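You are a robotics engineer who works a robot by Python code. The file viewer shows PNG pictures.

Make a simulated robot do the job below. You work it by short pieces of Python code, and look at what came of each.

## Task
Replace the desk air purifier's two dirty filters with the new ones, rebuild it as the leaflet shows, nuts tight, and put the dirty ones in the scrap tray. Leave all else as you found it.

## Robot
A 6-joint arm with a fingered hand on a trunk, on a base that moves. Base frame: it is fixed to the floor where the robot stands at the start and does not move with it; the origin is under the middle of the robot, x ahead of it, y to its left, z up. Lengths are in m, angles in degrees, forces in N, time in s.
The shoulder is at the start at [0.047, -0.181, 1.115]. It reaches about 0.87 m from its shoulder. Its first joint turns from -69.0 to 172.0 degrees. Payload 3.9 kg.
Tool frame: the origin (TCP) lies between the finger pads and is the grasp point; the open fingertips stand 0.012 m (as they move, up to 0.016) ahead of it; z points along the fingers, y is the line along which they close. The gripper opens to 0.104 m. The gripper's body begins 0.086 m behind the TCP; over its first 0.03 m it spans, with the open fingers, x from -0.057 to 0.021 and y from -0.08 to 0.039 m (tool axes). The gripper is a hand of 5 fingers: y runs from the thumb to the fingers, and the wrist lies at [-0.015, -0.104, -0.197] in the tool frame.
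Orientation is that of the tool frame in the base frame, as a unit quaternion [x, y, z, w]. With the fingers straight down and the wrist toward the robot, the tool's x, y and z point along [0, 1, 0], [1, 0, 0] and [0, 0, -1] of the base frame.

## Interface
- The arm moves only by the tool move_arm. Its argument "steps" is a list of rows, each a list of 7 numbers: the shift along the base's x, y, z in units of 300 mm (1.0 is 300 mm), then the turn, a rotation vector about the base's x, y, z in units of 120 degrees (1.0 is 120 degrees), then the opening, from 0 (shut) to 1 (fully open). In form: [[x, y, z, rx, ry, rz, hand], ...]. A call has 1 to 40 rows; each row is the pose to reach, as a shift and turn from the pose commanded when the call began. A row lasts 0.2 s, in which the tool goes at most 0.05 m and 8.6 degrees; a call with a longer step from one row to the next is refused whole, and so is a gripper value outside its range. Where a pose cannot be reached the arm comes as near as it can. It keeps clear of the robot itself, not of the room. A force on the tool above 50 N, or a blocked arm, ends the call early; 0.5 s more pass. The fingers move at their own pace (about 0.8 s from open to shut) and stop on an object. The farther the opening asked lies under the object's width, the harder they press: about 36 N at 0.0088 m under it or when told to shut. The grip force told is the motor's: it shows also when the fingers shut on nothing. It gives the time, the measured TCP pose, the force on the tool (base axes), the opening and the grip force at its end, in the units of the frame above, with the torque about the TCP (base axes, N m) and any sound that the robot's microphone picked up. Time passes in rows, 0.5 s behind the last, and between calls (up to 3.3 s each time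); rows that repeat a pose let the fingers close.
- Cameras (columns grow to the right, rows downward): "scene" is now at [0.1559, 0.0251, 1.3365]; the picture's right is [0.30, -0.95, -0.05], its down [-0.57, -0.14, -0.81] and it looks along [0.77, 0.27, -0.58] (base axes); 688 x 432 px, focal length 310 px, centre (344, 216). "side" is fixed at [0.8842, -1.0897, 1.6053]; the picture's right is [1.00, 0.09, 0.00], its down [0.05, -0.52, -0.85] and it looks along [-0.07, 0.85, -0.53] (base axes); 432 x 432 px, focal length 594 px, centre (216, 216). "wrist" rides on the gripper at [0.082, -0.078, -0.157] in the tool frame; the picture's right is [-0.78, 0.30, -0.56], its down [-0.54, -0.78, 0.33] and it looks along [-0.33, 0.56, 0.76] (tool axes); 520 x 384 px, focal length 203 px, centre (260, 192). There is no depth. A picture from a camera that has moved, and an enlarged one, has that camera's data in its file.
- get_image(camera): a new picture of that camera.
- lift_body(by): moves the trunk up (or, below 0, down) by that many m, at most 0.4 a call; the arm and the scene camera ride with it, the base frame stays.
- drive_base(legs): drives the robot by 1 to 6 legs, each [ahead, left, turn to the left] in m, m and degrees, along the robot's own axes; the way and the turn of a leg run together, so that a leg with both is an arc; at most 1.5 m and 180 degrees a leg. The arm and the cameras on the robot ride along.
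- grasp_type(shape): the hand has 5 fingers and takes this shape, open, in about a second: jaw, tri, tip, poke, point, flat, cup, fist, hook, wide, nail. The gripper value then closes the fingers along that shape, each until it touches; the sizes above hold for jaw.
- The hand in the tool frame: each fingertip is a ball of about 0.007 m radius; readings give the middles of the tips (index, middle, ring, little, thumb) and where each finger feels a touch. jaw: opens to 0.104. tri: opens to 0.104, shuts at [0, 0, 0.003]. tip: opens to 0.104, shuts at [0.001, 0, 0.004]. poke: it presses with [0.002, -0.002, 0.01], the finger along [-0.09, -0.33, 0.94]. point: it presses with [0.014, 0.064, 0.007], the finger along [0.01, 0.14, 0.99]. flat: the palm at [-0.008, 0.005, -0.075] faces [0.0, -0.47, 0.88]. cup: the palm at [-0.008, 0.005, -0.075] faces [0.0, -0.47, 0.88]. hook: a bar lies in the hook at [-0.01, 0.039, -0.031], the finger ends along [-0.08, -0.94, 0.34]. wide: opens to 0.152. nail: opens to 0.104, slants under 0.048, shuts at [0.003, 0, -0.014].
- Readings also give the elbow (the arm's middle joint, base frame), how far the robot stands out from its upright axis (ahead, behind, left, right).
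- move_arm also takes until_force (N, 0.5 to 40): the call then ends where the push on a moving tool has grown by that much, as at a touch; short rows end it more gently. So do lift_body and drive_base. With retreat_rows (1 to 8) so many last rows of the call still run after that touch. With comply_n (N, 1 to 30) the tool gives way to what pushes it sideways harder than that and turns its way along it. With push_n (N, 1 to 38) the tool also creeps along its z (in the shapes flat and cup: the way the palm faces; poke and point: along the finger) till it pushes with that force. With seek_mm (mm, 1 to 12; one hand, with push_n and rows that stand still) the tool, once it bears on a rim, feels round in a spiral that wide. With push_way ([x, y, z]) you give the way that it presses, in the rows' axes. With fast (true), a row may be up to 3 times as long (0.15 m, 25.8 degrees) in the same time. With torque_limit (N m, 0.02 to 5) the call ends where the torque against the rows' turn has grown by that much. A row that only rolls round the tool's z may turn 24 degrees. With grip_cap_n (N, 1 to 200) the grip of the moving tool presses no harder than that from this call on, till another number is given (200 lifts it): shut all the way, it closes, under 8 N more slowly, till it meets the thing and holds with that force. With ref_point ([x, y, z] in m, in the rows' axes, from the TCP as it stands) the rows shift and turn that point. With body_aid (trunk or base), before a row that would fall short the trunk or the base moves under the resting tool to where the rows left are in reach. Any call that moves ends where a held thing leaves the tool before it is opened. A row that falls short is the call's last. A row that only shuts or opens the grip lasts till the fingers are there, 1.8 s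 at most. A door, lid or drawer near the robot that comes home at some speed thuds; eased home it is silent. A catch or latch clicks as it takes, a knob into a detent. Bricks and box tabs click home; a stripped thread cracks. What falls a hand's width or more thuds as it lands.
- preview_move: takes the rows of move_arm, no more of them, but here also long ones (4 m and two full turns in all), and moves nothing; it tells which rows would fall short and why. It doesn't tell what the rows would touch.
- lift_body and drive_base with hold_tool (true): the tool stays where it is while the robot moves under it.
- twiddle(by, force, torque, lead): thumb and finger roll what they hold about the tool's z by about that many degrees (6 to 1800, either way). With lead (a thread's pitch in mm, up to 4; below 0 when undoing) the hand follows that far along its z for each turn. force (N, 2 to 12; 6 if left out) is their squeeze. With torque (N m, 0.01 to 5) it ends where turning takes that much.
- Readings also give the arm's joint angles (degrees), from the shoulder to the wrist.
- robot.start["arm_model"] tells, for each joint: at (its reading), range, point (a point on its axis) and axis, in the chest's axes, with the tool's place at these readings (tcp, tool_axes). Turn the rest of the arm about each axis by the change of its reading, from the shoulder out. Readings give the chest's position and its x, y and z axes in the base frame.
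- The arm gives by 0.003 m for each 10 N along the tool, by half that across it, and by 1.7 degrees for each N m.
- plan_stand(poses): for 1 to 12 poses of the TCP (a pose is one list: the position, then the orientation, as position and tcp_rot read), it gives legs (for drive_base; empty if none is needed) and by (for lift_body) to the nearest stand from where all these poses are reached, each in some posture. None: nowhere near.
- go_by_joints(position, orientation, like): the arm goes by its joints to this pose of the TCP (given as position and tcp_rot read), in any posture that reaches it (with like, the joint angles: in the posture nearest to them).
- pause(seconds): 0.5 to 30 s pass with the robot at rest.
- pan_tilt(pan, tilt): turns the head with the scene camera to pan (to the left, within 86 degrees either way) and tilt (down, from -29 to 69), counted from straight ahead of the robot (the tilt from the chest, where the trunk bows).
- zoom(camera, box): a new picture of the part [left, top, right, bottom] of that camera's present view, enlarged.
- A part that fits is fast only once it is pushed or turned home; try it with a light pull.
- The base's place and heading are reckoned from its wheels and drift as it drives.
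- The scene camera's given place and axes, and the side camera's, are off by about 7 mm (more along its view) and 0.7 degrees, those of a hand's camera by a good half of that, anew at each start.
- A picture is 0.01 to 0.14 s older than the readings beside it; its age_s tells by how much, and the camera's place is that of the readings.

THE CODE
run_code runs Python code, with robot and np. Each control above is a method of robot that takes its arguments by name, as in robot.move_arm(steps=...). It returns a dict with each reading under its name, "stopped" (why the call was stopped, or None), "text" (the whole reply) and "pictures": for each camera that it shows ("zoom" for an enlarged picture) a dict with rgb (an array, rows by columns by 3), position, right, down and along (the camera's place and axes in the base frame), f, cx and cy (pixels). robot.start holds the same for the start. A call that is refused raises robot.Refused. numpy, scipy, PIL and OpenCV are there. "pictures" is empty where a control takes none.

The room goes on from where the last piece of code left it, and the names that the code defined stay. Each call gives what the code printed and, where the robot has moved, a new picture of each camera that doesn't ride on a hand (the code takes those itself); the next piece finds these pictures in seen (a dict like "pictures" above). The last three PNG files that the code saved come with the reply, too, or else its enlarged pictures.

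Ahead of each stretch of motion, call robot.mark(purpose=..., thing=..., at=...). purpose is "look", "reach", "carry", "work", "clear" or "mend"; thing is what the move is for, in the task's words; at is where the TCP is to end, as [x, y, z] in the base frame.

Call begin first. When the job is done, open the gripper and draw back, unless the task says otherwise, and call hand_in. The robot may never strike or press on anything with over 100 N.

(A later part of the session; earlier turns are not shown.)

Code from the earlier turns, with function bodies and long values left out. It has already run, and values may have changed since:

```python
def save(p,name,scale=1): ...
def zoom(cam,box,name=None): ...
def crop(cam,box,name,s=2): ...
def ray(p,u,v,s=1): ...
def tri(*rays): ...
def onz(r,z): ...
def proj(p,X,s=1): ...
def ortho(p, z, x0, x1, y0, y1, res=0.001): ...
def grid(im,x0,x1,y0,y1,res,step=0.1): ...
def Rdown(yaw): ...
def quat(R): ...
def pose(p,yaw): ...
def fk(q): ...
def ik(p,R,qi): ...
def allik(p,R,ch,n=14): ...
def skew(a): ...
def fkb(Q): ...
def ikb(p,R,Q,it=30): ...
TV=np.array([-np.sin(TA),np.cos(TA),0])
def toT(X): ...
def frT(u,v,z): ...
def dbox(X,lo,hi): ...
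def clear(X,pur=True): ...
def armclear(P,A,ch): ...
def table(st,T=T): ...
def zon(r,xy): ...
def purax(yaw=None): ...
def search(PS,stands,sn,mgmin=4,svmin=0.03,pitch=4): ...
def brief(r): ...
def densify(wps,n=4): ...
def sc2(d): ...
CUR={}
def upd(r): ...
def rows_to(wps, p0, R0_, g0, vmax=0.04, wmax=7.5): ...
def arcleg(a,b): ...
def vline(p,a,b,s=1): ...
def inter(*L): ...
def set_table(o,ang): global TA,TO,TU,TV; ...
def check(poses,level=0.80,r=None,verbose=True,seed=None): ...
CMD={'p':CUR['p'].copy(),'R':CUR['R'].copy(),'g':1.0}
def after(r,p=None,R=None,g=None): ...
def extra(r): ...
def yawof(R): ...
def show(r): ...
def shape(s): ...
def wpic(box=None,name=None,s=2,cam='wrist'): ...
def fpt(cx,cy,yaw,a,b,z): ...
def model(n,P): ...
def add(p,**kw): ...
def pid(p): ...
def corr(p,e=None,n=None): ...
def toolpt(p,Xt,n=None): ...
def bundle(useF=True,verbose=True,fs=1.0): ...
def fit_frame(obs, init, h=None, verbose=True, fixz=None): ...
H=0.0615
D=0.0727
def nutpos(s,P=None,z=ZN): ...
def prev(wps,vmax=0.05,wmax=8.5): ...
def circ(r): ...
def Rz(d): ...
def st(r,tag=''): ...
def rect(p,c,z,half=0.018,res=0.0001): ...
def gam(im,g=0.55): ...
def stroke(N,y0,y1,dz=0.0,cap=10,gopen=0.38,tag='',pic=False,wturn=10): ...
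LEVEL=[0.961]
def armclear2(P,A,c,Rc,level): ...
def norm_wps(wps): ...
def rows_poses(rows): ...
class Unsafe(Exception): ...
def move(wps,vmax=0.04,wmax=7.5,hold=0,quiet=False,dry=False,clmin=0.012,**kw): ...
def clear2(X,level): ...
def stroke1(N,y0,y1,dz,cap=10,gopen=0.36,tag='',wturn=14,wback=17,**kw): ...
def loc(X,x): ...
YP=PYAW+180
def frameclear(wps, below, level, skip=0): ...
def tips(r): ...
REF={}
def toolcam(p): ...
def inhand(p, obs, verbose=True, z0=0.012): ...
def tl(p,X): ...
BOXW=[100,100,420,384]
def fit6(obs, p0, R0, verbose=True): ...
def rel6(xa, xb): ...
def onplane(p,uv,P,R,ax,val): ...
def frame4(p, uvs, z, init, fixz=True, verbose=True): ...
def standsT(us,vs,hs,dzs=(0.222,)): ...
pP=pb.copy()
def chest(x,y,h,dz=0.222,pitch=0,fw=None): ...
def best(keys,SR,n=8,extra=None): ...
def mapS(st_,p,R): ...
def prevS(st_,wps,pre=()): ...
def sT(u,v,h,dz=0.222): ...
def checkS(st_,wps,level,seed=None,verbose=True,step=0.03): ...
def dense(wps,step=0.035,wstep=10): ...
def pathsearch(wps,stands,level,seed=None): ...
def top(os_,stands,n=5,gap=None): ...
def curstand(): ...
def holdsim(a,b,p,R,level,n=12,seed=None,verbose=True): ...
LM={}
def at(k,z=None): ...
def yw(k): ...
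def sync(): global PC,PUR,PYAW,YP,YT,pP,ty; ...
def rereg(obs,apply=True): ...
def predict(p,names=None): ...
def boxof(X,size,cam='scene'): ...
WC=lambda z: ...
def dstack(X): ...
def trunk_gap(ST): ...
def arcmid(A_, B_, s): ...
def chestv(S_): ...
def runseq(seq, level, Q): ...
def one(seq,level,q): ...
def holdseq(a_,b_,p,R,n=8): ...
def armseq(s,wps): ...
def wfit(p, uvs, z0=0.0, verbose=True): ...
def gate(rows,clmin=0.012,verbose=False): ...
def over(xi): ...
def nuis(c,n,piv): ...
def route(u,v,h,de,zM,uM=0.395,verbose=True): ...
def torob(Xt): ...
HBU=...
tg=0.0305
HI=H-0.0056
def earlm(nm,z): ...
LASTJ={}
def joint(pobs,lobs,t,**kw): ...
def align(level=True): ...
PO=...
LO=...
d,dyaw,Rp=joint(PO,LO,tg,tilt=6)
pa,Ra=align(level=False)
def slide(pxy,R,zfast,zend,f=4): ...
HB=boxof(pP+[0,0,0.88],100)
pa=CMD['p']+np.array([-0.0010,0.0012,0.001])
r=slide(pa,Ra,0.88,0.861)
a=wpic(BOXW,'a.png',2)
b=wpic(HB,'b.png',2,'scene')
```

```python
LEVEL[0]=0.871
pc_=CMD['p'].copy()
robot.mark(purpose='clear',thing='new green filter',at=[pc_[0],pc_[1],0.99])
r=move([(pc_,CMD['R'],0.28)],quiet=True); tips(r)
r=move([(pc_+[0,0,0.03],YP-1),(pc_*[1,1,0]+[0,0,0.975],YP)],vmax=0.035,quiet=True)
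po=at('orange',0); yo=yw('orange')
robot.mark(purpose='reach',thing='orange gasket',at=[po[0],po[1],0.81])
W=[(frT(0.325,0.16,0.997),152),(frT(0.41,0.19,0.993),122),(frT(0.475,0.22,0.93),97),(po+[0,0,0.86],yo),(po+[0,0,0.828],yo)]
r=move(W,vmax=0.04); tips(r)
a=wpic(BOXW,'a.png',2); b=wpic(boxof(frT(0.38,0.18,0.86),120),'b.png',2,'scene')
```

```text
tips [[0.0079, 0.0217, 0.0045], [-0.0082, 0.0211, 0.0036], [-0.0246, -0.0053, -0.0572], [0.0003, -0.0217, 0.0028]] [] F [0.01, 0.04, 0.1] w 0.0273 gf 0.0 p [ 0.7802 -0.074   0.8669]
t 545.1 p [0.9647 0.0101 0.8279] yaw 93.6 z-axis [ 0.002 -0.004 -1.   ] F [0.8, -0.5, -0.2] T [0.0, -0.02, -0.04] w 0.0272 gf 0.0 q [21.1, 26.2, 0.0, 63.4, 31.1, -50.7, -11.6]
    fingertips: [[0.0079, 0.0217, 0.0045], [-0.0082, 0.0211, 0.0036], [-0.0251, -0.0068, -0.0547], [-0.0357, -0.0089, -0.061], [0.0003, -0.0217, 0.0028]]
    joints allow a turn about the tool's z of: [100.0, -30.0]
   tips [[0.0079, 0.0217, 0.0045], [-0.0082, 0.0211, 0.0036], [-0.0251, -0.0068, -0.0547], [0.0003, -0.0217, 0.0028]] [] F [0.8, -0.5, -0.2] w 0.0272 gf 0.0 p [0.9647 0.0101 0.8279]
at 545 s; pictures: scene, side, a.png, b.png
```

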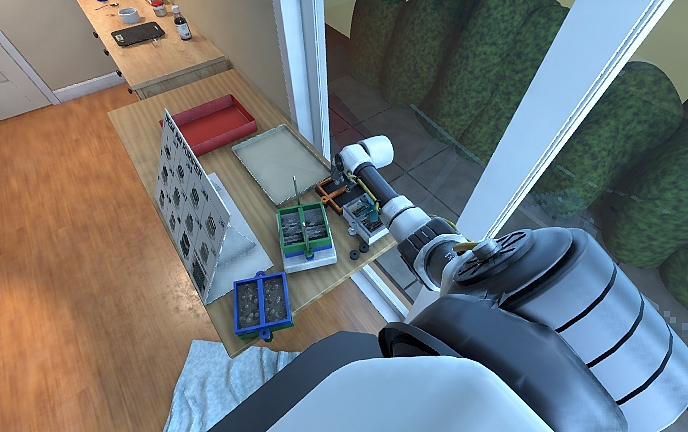

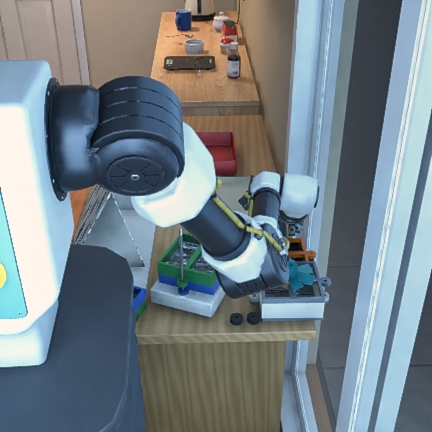

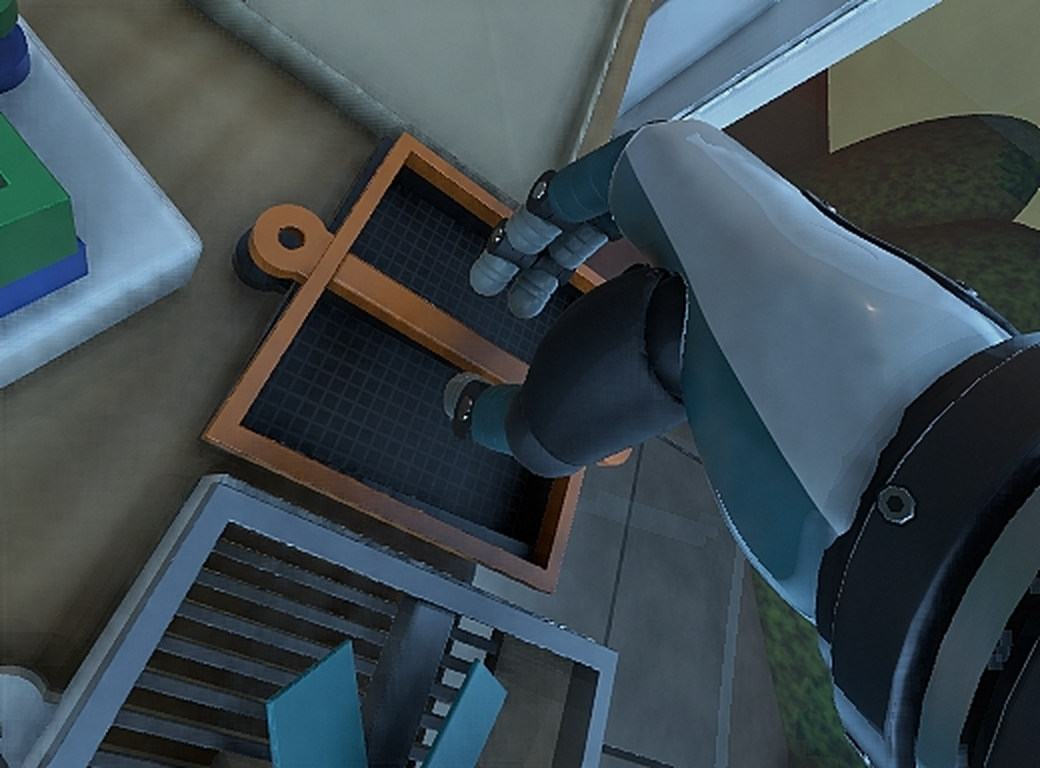

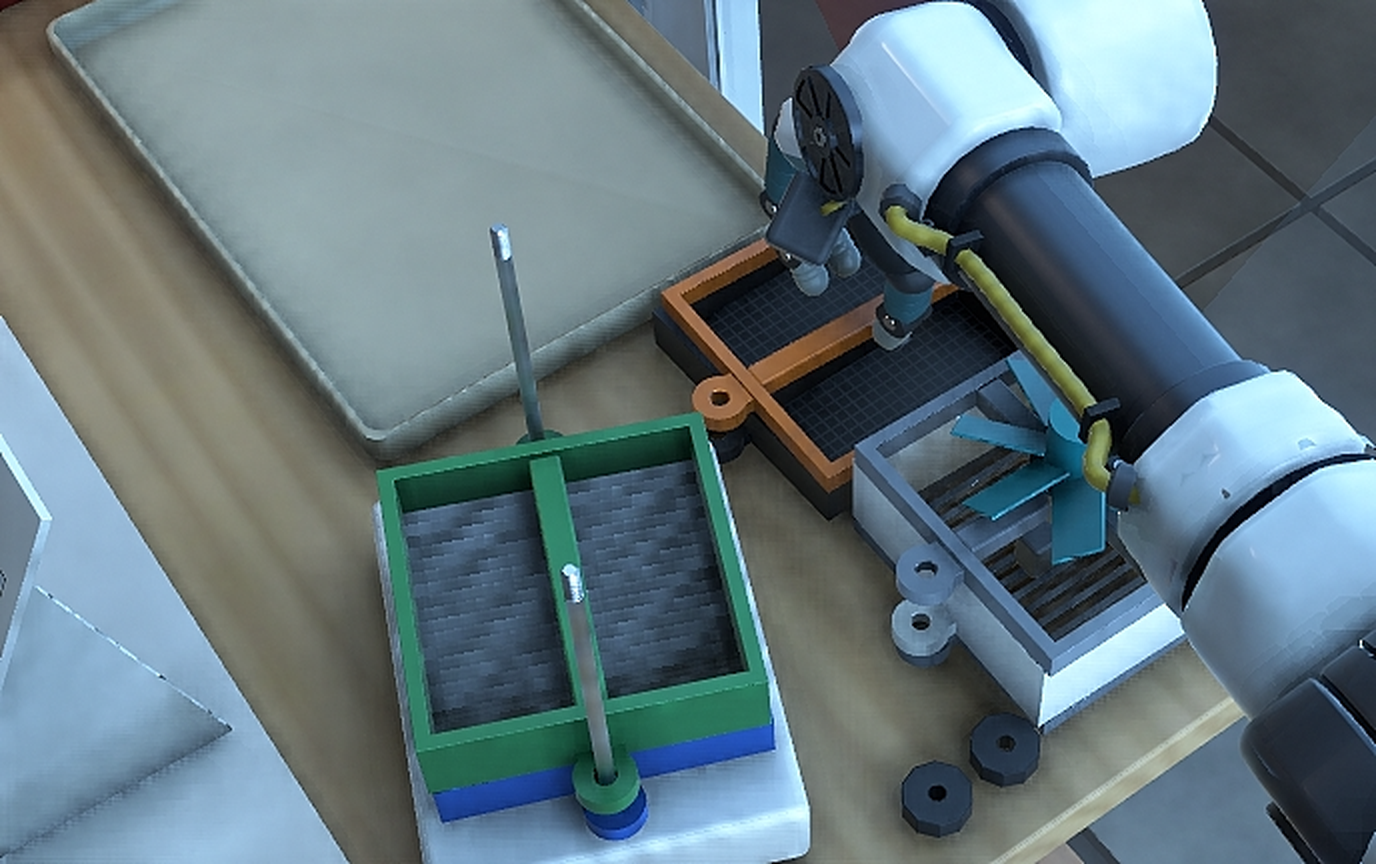

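```python
xo=wfit(REF['orange_on'],[(419,114),(220,439),(596,594)])
xh=wfit(a,[(407,133),(204,436),(554,593)],0.015)
def target(xh,want):
    y=yawof(CMD['R'])-np.degrees(xh[3]); X=CMD['p']+CUR['R']@xh[:3]; return X-Rdown(y)@np.array(want),y
pt,yt=target(xh,[-0.001,-0.0005,xo[2]]); print(pt,yt,po)
pt[2]=0.8112
r=move([(pt,yt,0.28)],vmax=0.005,until_force=2.5,quiet=True); tips(r)
r=move([(CMD['p'].copy(),yt,0.0)],hold=3,grip_cap_n=14,quiet=True); tips(r)
a=wpic(BOXW,'a.png',2)
```

```text
tool mm [-1.9  0.  -0.4] deg -0.4 res [-0.9 -2.5  2.2  0.6 -2.1  1.4]
tool mm [-1.1 -0.7 15.7] deg 1.4 res [-2.6 -0.2  1.5 -1.3  0.3  1.8]
[0.9655 0.0114 0.8119] 91.61552461079258 [0.9654 0.0116 0.    ]
   tips [[0.0079, 0.0217, 0.0045], [-0.0082, 0.0211, 0.0036], [-0.0251, -0.0068, -0.0547], [0.0003, -0.0217, 0.0028]] [] F [-0.3, 0.0, 0.4] w 0.0272 gf 0.1 p [0.9655 0.0113 0.8103]
   tips [[0.0086, 0.008, 0.0042], [-0.0091, 0.0098, 0.003], [-0.024, -0.0071, -0.0625], [-0.0007, -0.0133, 0.0031]] ['touch: [[0.0086, 0.0037, 0.0036], [-0.0097, 0.0054, 0.0041], -, -, [0.0, -0.0078, 0.0032]]'] F [-0.18, 0.2, 0.3] w 0.0056 gf 14.1 p [0.9656 0.0115 0.8102]
at 548 s; pictures: scene, side, a.png
```

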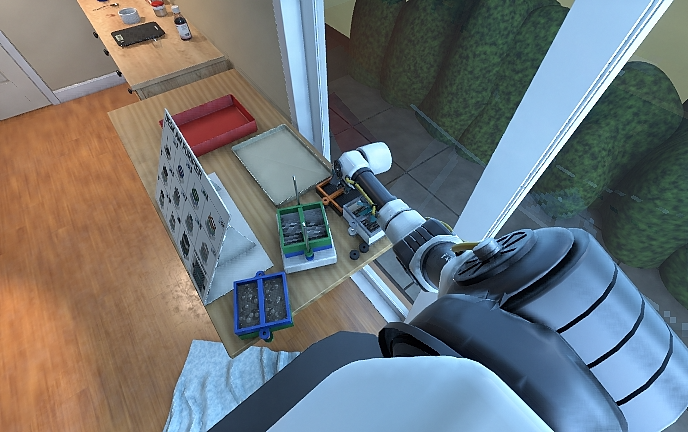

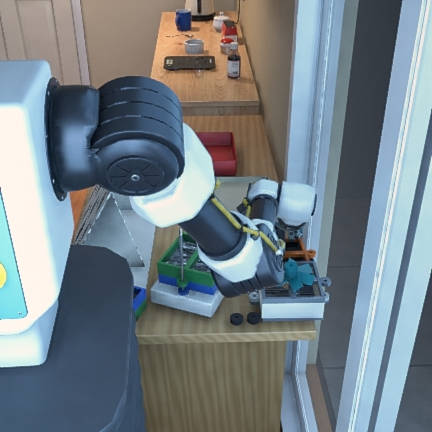

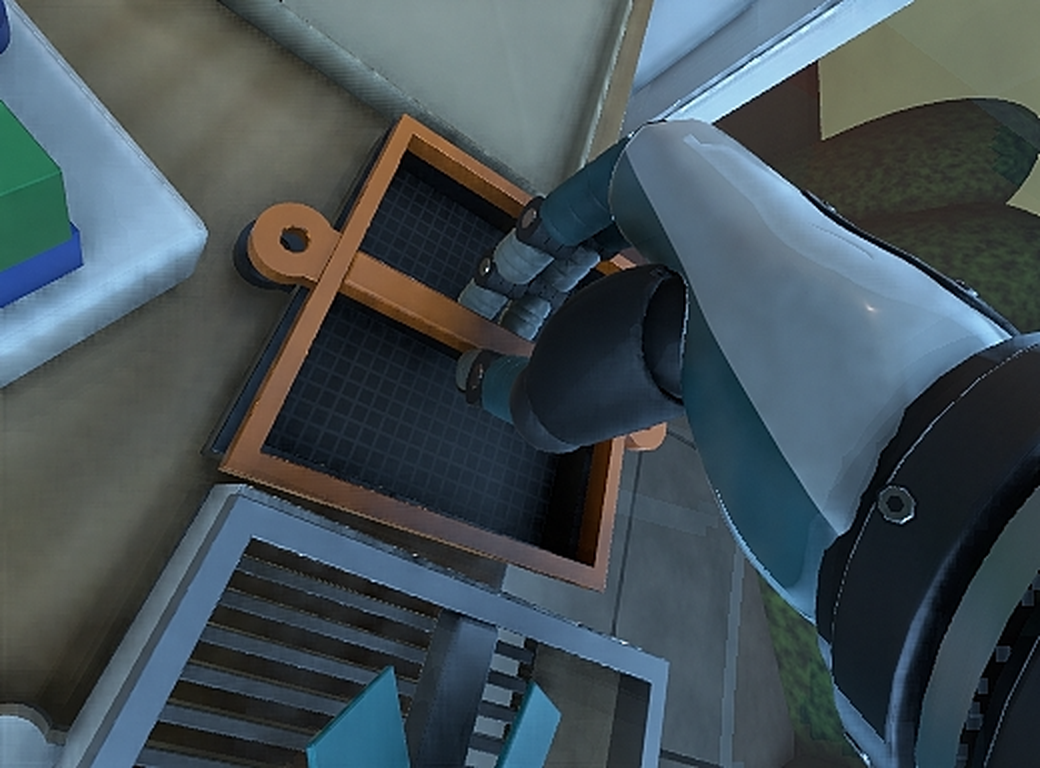

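```python
xi=wfit(a,[(406,113),(221,467),(606,591)])
ph,yh=over(xi); print(ph,yh)
robot.mark(purpose='carry',thing='orange gasket',at=[ph[0],ph[1],0.879])
p1=CMD['p'].copy()
W=[(p1+[0,0,0.012]+TV*0.003,yt),(p1+[0,0,0.05]+TV*0.01,yt),(frT(0.475,0.228,0.96),96),(frT(0.455,0.222,0.990),100),(frT(0.39,0.185,0.997),123),(ph+[0,0,0.997],yh),(ph+[0,0,0.990],yh)]
print(frameclear(W,0.010,0.871))
if move(W,vmax=0.03,wmax=6,dry=True):
    r=move(W,vmax=0.03,wmax=6,hold=2); tips(r)
    a=wpic(BOXW,'a.png',2); b=wpic(HBU,'b.png',2,'scene'); c=wpic([150,190,230,270],'c.png',2,'side')
```

```text
tool mm [-1.3 -1.9 -2.2] deg -3.8 res [-1.6 -1.1  1.6 -0.4 -0.7  1.5]
[ 0.7808 -0.0744  0.    ] 156.3810419745451
0.005040178426517697
True err 0.0000 cl 0.047 mg 17.9 sv 0.078 | every row is in reach 20 rows
t 553.1 p [ 0.7811 -0.0761  0.99  ] yaw 156.7 z-axis [ 0.003  0.002 -1.   ] F [0.3, -1.3, -0.7] T [0.01, -0.01, -0.03] w 0.0051 gf 13.7 q [18.3, 26.1, 0.0, 106.3, 58.0, -97.0, -42.4]
    mean force: [-0.08, 0.23, -0.56]
    fingertips: [[0.0084, 0.0078, 0.0047], [-0.0077, 0.0095, 0.0027], [-0.025, -0.0042, -0.066], [-0.0372, -0.0041, -0.0699], [0.0003, -0.013, 0.0026]]
    touch: [[0.0078, 0.004, 0.0047], [-0.0088, 0.0047, 0.0029], -, -, [0.0003, -0.0073, 0.003]]
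    joints allow a turn about the tool's z of: [100.0, -30.0]
   tips [[0.0084, 0.0078, 0.0047], [-0.0077, 0.0095, 0.0027], [-0.025, -0.0042, -0.066], [0.0003, -0.013, 0.0026]] ['touch: [[0.0078, 0.004, 0.0047], [-0.0088, 0.0047, 0.0029], -, -, [0.0003, -0.0073, 0.003]]'] F [-0.08, 0.23, -0.56] w 0.0051 gf 13.7 p [ 0.7811 -0.0761  0.99  ]
at 553 s; pictures: scene, side, a.png, b.png, c.png
```

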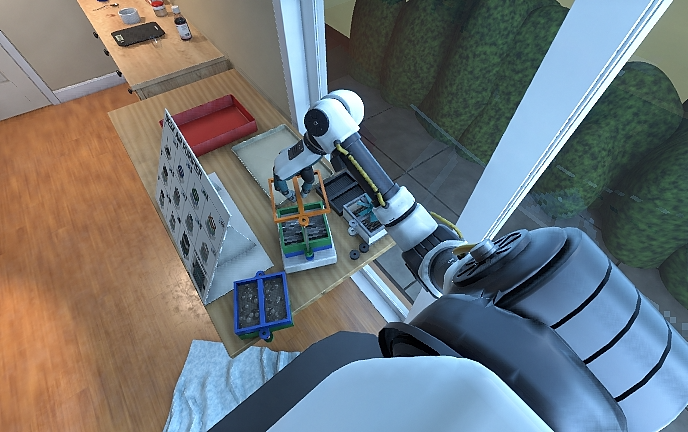

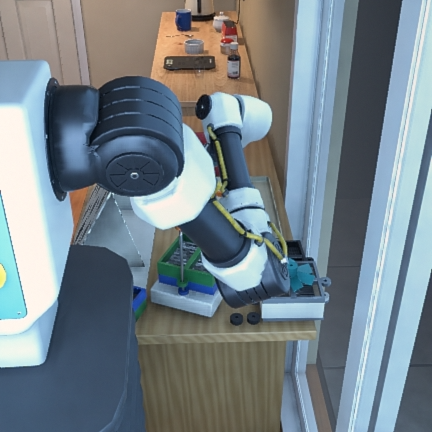

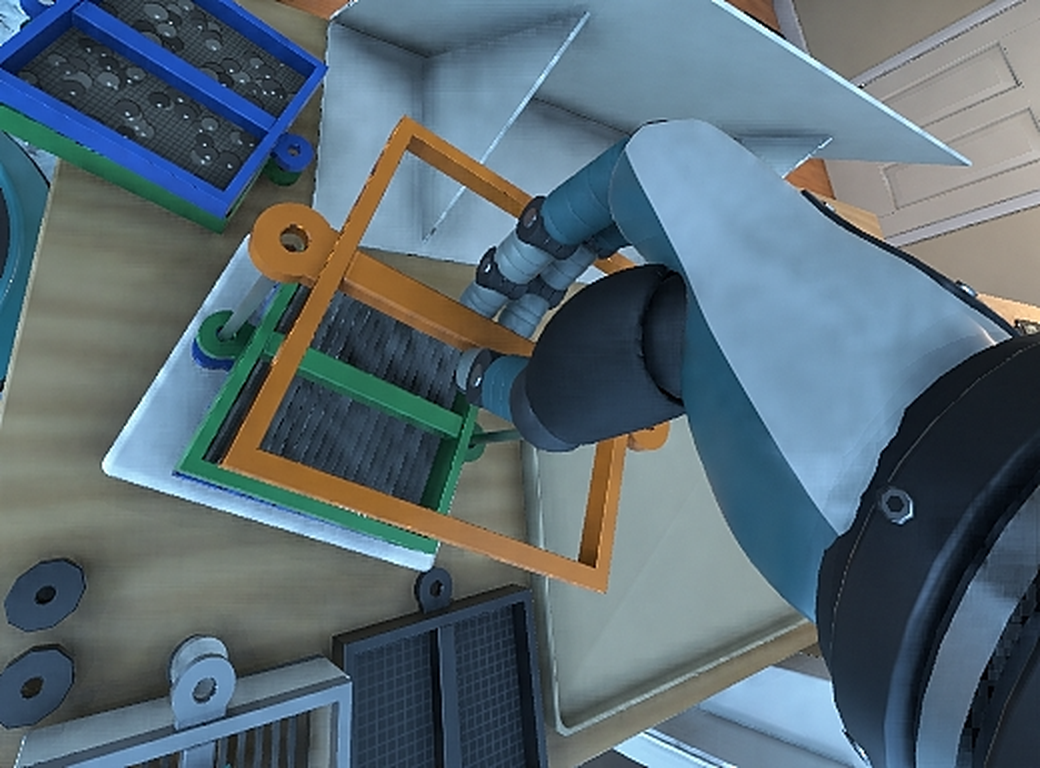

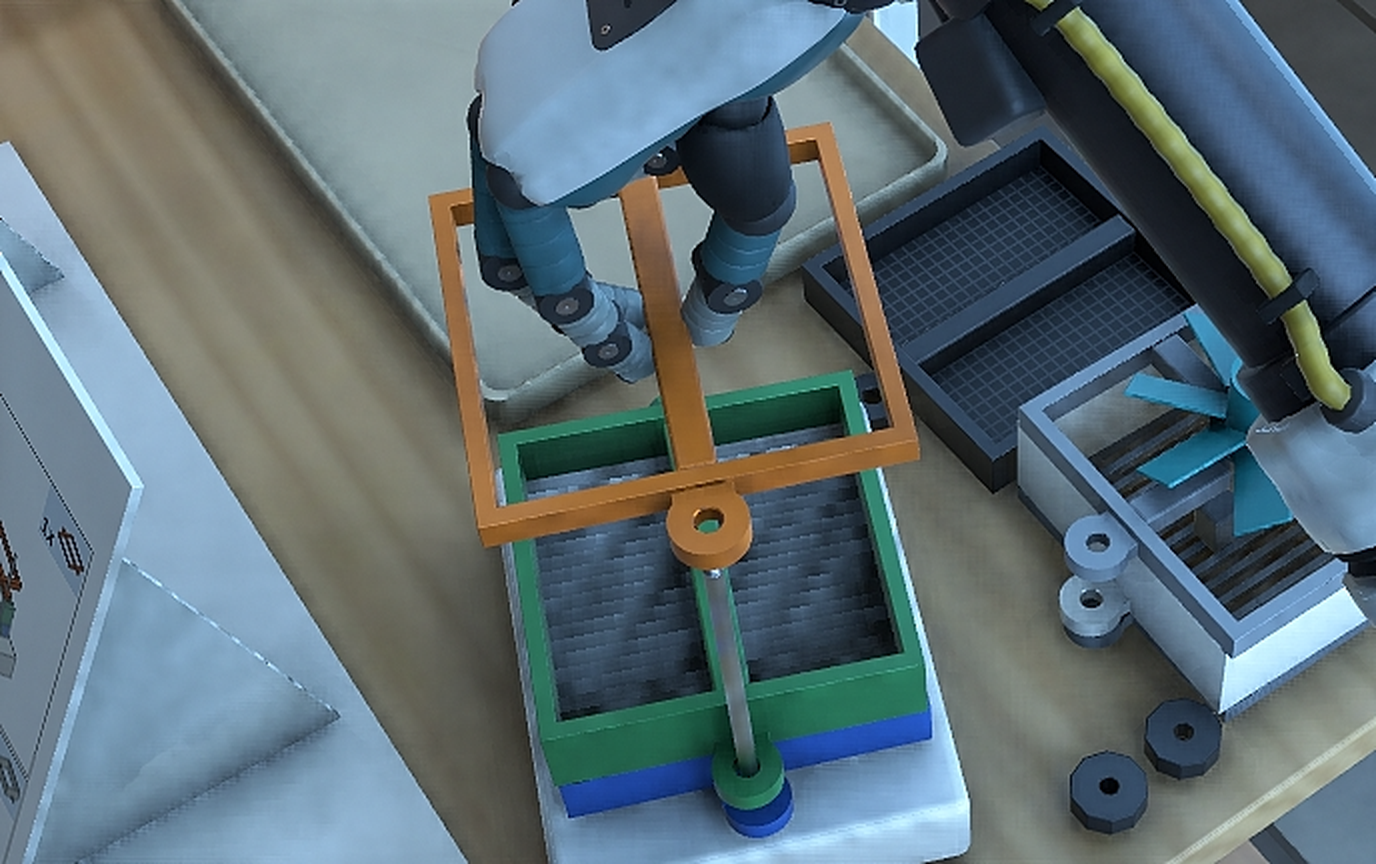

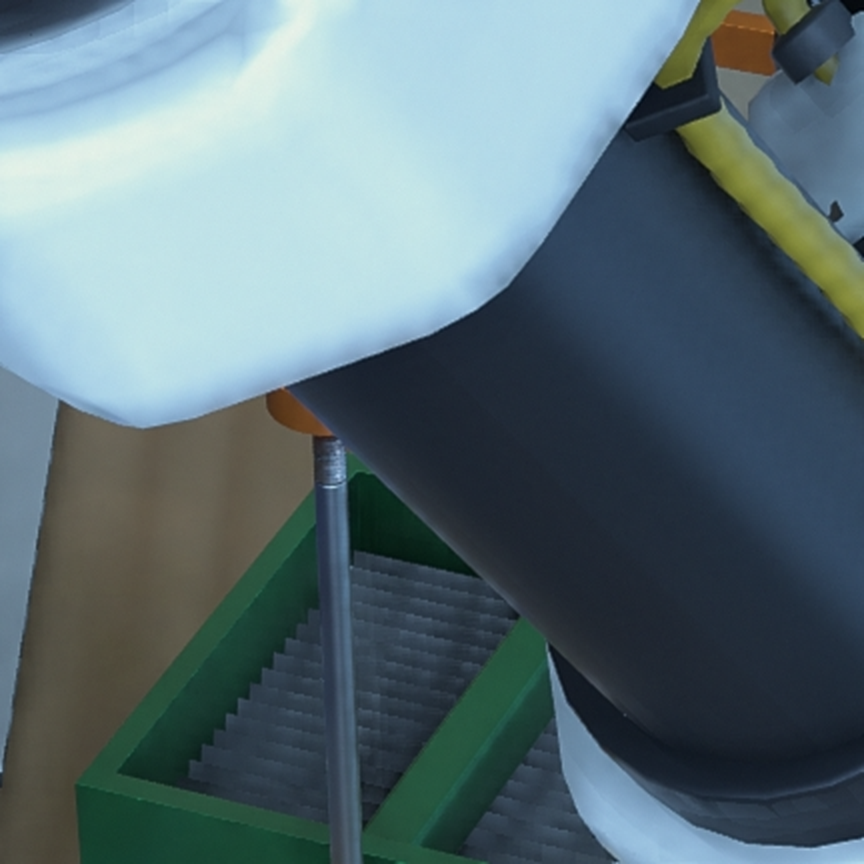

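```python
to=0.010; earlm('ear_green',0.8485)
HL=lambda b:[(b,'nut1',(1109,786)),(b,'nut2',(1184,732)),(b,'rod_near',(711,543)),(b,'thr_near',(715,574))]
PO=[(b,(H,H,0),(479,527)),(b,(H,-H,0),(917,437)),(b,(-H,-H,0),(831,122)),(b,(-H,H,0),(429,195)),(b,(H,H,to),(483,547)),(b,(H,-H,to),(919,459)),(b,(D,0,0.001),(708,519)),
  (a,(H,H,0),(406,116)),(a,(HI,-HI,0),(257,449)),(a,(H,-H,to),(220,466)),(a,(-H,-H,0),(608,593)),(a,(D,0,0.001),(294,238))]
LO=HL(b)+[(b,'mount_fl',(1021,407)),(b,'mount_nl',(1234,632)),(b,'ear_green',(747,767)),
    (a,'nut1',(46,594)),(a,'nut2',(32,686)),(a,'mount_fl',(351,679)),(a,'ear_green',(226,332))]
d,dyaw,Rp=joint(PO,LO,to,tilt=4)
def engage(dz=0.022,level=False,lim=0.004):
    global pa,Ra
    pa,Ra=align(level=level); print('to',pa,yawof(Ra),Ra[:,2].round(3))
    assert np.linalg.norm(LASTJ['d'][:2])<lim and abs(LASTJ['dyaw'])<3
    r=move([(pa,Ra),(pa-[0,0,dz],Ra)],vmax=0.002,wmax=1.5,until_force=2.5,hold=2); tips(r); return r
r=engage(0.016)
a=wpic(BOXW,'a.png',2); b=wpic(HBU,'b.png',2,'scene')
```

```text
res [[-0.5, 0.4], [0.3, 1.2], [-0.3, -0.6], [0.2, -0.2], [1.4, 0.2], [-0.1, -0.0], [-0.0, -1.1], [-0.6, -0.5], [1.1, -0.1], [-0.7, 0.0], [-0.7, 0.1], [1.8, 0.0], [0.2, 1.0], [0.2, 0.3], [-0.5, 1.6], [-0.2, -2.5], [-0.5, 0.1], [-0.6, -0.2], [1.5, -0.9], [-0.3, -0.9], [0.4, -0.1], [0.9, 2.1], [-1.3, 0.7]]
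in hand mm [-3.3 -1.6 -0.7] deg [ 0.5 -1.3 -3.4] world tilt [1.2 1.1]
rod-hole near [-0.9 -0.  -4.3] far [-1.1 -0.6 -8. ] shift [-1.  -0.3 -6.2] yaw 0.01
to [ 0.7798 -0.0748  0.99  ] 156.3920029529309 [ 0.  0. -1.]
t 555.2 p [ 0.78   -0.0745  0.9822] yaw 156.7 z-axis [ 0.005  0.003 -1.   ] F [0.1, 0.8, -0.8] T [-0.03, 0.03, 0.02] w 0.005 gf 14.2 q [17.9, 25.3, 0.0, 105.3, 57.0, -96.4, -43.6]
    fingertips: [[0.0096, 0.0095, 0.0052], [-0.0077, 0.0095, 0.0027], [-0.025, -0.0042, -0.066], [-0.0372, -0.0041, -0.0699], [0.0003, -0.013, 0.0026]]
    touch: [[0.01, 0.0043, 0.0042], [-0.0093, 0.0053, 0.003], -, -, [0.0013, -0.0069, 0.0029]]
    joints allow a turn about the tool's z of: [100.0, -30.0]
    stopped in row 8: the force on the tool changed by as much as was asked; the commanded pose now lies on the row's line, as far along as the tool got
   tips [[0.0096, 0.0095, 0.0052], [-0.0077, 0.0095, 0.0027], [-0.025, -0.0042, -0.066], [0.0003, -0.013, 0.0026]] ['touch: [[0.01, 0.0043, 0.0042], [-0.0093, 0.0053, 0.003], -, -, [0.0013, -0.0069, 0.0029]]'] F [0.1, 0.8, -0.8] w 0.005 gf 14.2 p [ 0.78   -0.0745  0.9822]
at 555 s; pictures: scene, side, a.png, b.png
```

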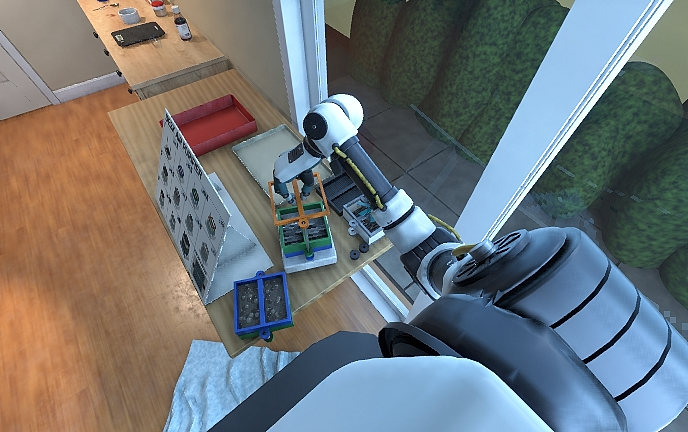

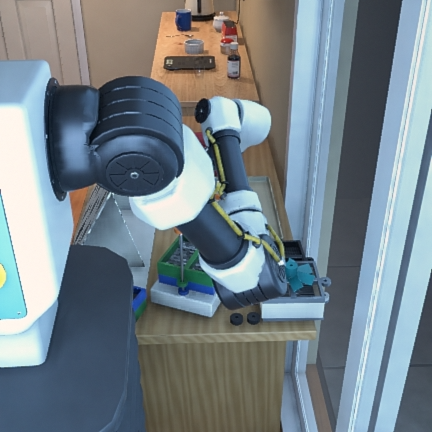

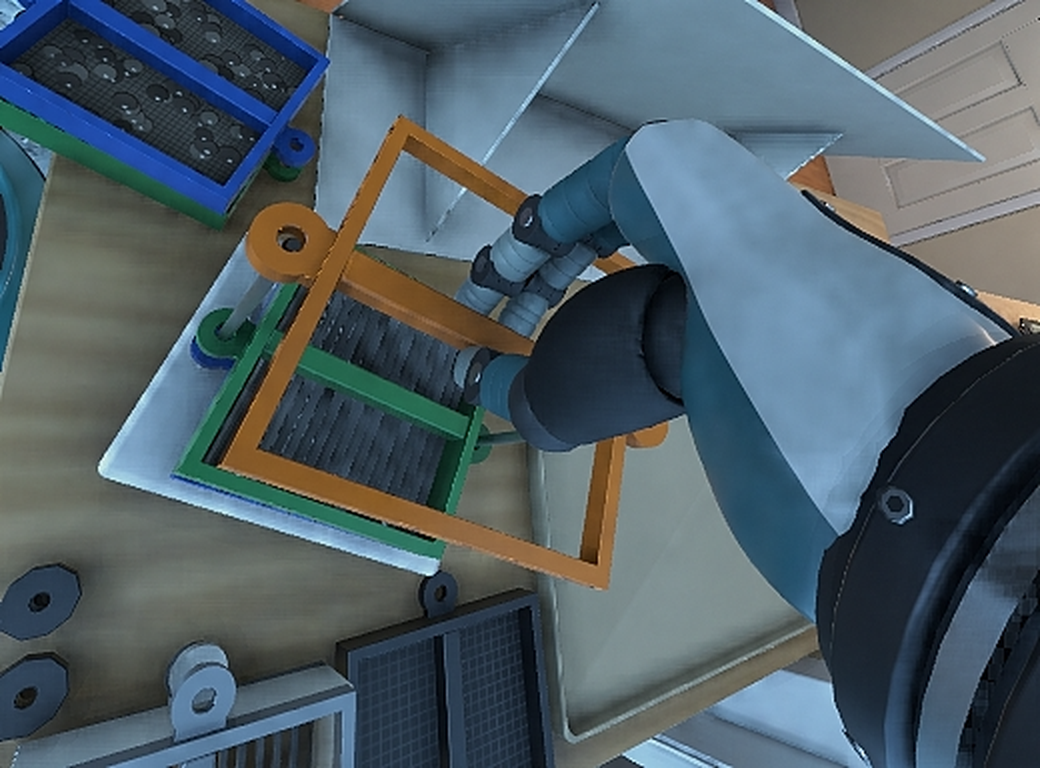

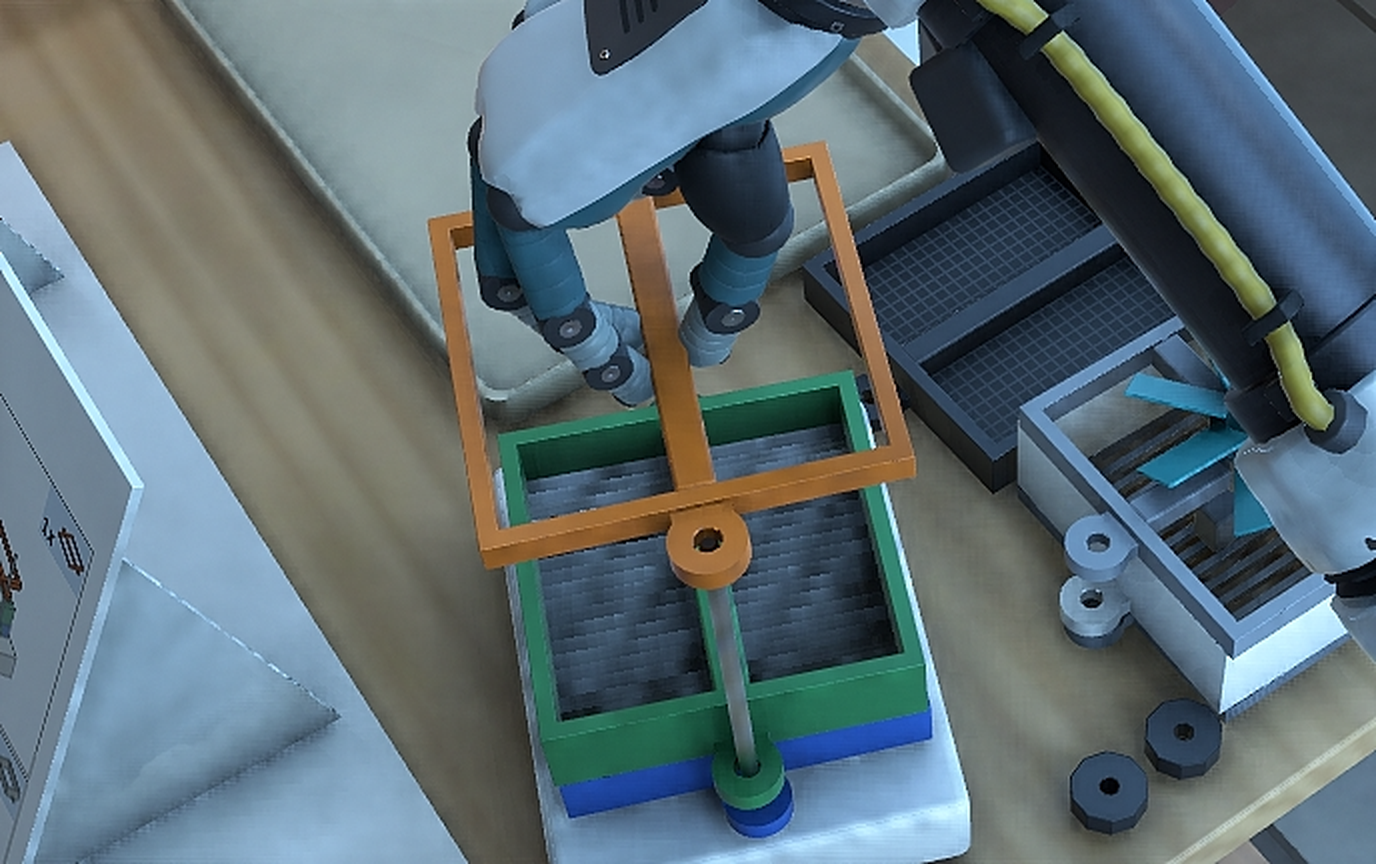

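```python
a2=wpic([160,150,220,210],'a.png',2); a3=wpic([230,225,330,300],'b.png',2); c=wpic(boxof(frT(*LM['rod_near']),30),'c.png',2,'scene')
```

```text
at 555 s; pictures: a.png, b.png, c.png
```

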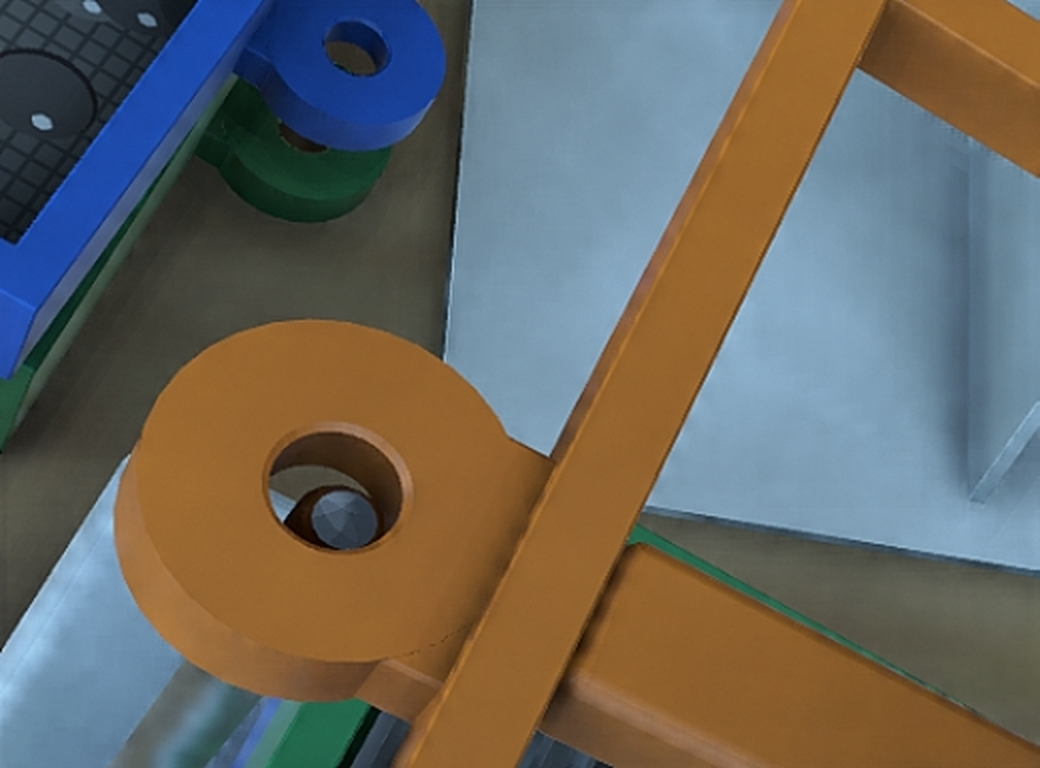

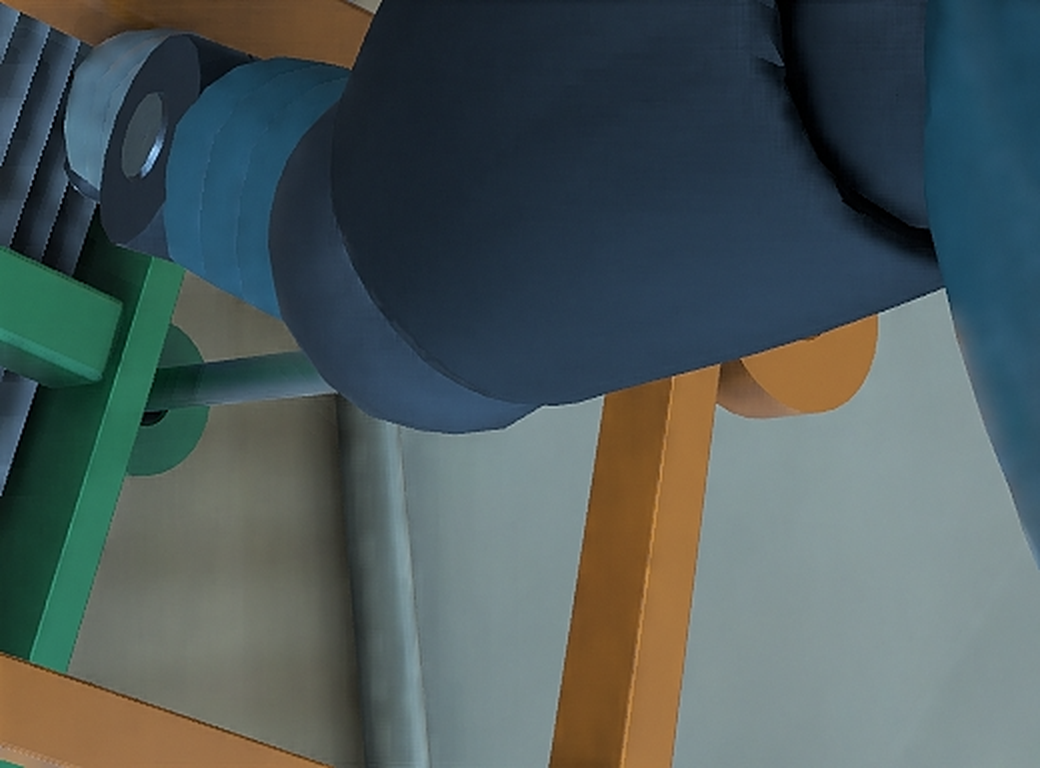

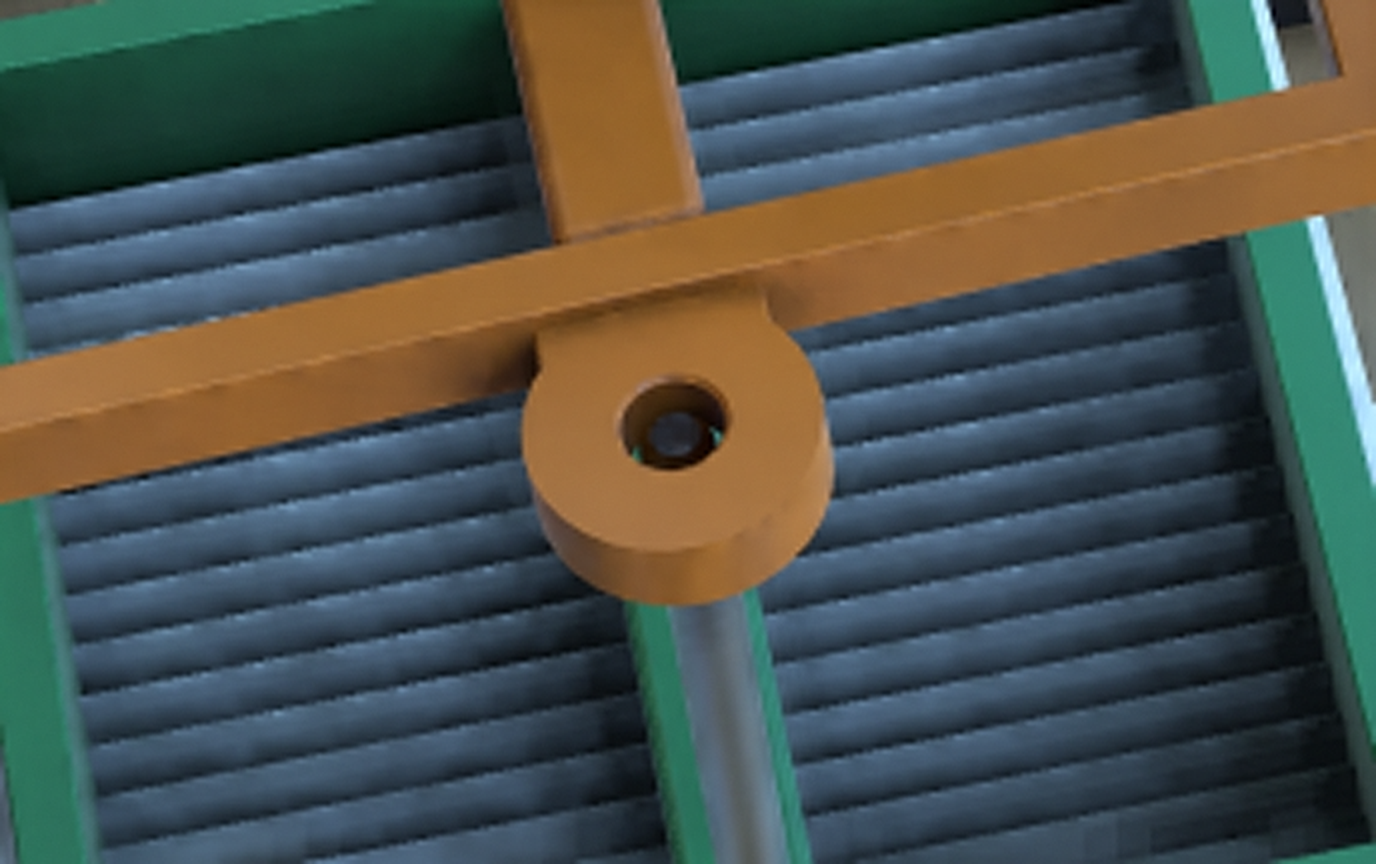

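```python
far=-Rdown(yw('mid'))[:,0]
pa=CMD['p']+far*0.0017+[0,0,0.0005]
r=move([(pa,Ra),(pa-[0,0,0.022],Ra)],vmax=0.002,until_force=3,hold=2,quiet=True); tips(r)
if not r['stopped']: r=slide(pa,Ra,0.892,0.873)
a=wpic(BOXW,'a.png',2); b=wpic(HB,'b.png',2,'scene')
```

```text
tips [[0.0098, 0.008, 0.0038], [-0.0077, 0.0095, 0.0027], [-0.025, -0.0042, -0.066], [-0.0001, -0.0112, 0.0032]] ['touch: [[0.0094, 0.0037, 0.0039], [-0.0092, 0.005, 0.0031], -, -, [0.0009, -0.0077, 0.0033]]'] F [0.31, -0.08, -0.18] w 0.0053 gf 14.2 p [ 0.7806 -0.0734  0.9589]
   tips [[0.0101, 0.0073, 0.0049], [-0.0084, 0.0098, 0.0033], [-0.025, -0.0042, -0.066], [-0.0001, -0.0112, 0.0032]] ['touch: [[0.0097, 0.0039, 0.0047], [-0.0097, 0.0044, 0.0044], -, -, [0.0013, -0.0067, 0.0029]]'] F [0.4, 2.1, 0.9] w 0.0048 gf 13.9 p [ 0.7805 -0.0738  0.8918]
t 562.9 p [ 0.781  -0.0744  0.8779] yaw 156.2 z-axis [-0.002 -0.004 -1.   ] F [-0.1, 0.2, 0.8] T [0.02, 0.04, -0.01] w 0.0048 gf 14.4 q [14.6, 20.1, 0.0, 91.5, 51.7, -86.1, -56.2]
    fingertips: [[0.0101, 0.0073, 0.0049], [-0.0084, 0.0098, 0.0033], [-0.025, -0.0042, -0.066], [-0.0372, -0.0041, -0.0699], [-0.0001, -0.0112, 0.0032]]
    touch: [[0.0097, 0.0041, 0.0047], [-0.0086, 0.0049, 0.0048], -, -, [0.0008, -0.0074, 0.0035]]
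    joints allow a turn about the tool's z of: [90.0, -50.0]
    stopped in row 5: the force on the tool changed by as much as was asked; the commanded pose now lies on the row's line, as far along as the tool got
   tips [[0.0101, 0.0073, 0.0049], [-0.0084, 0.0098, 0.0033], [-0.025, -0.0042, -0.066], [-0.0001, -0.0112, 0.0032]] ['touch: [[0.0097, 0.0041, 0.0047], [-0.0086, 0.0049, 0.0048], -, -, [0.0008, -0.0074, 0.0035]]'] F [-0.1, 0.2, 0.8] w 0.0048 gf 14.4 p [ 0.781  -0.0744  0.8779]
at 563 s; pictures: scene, side, a.png, b.png
```

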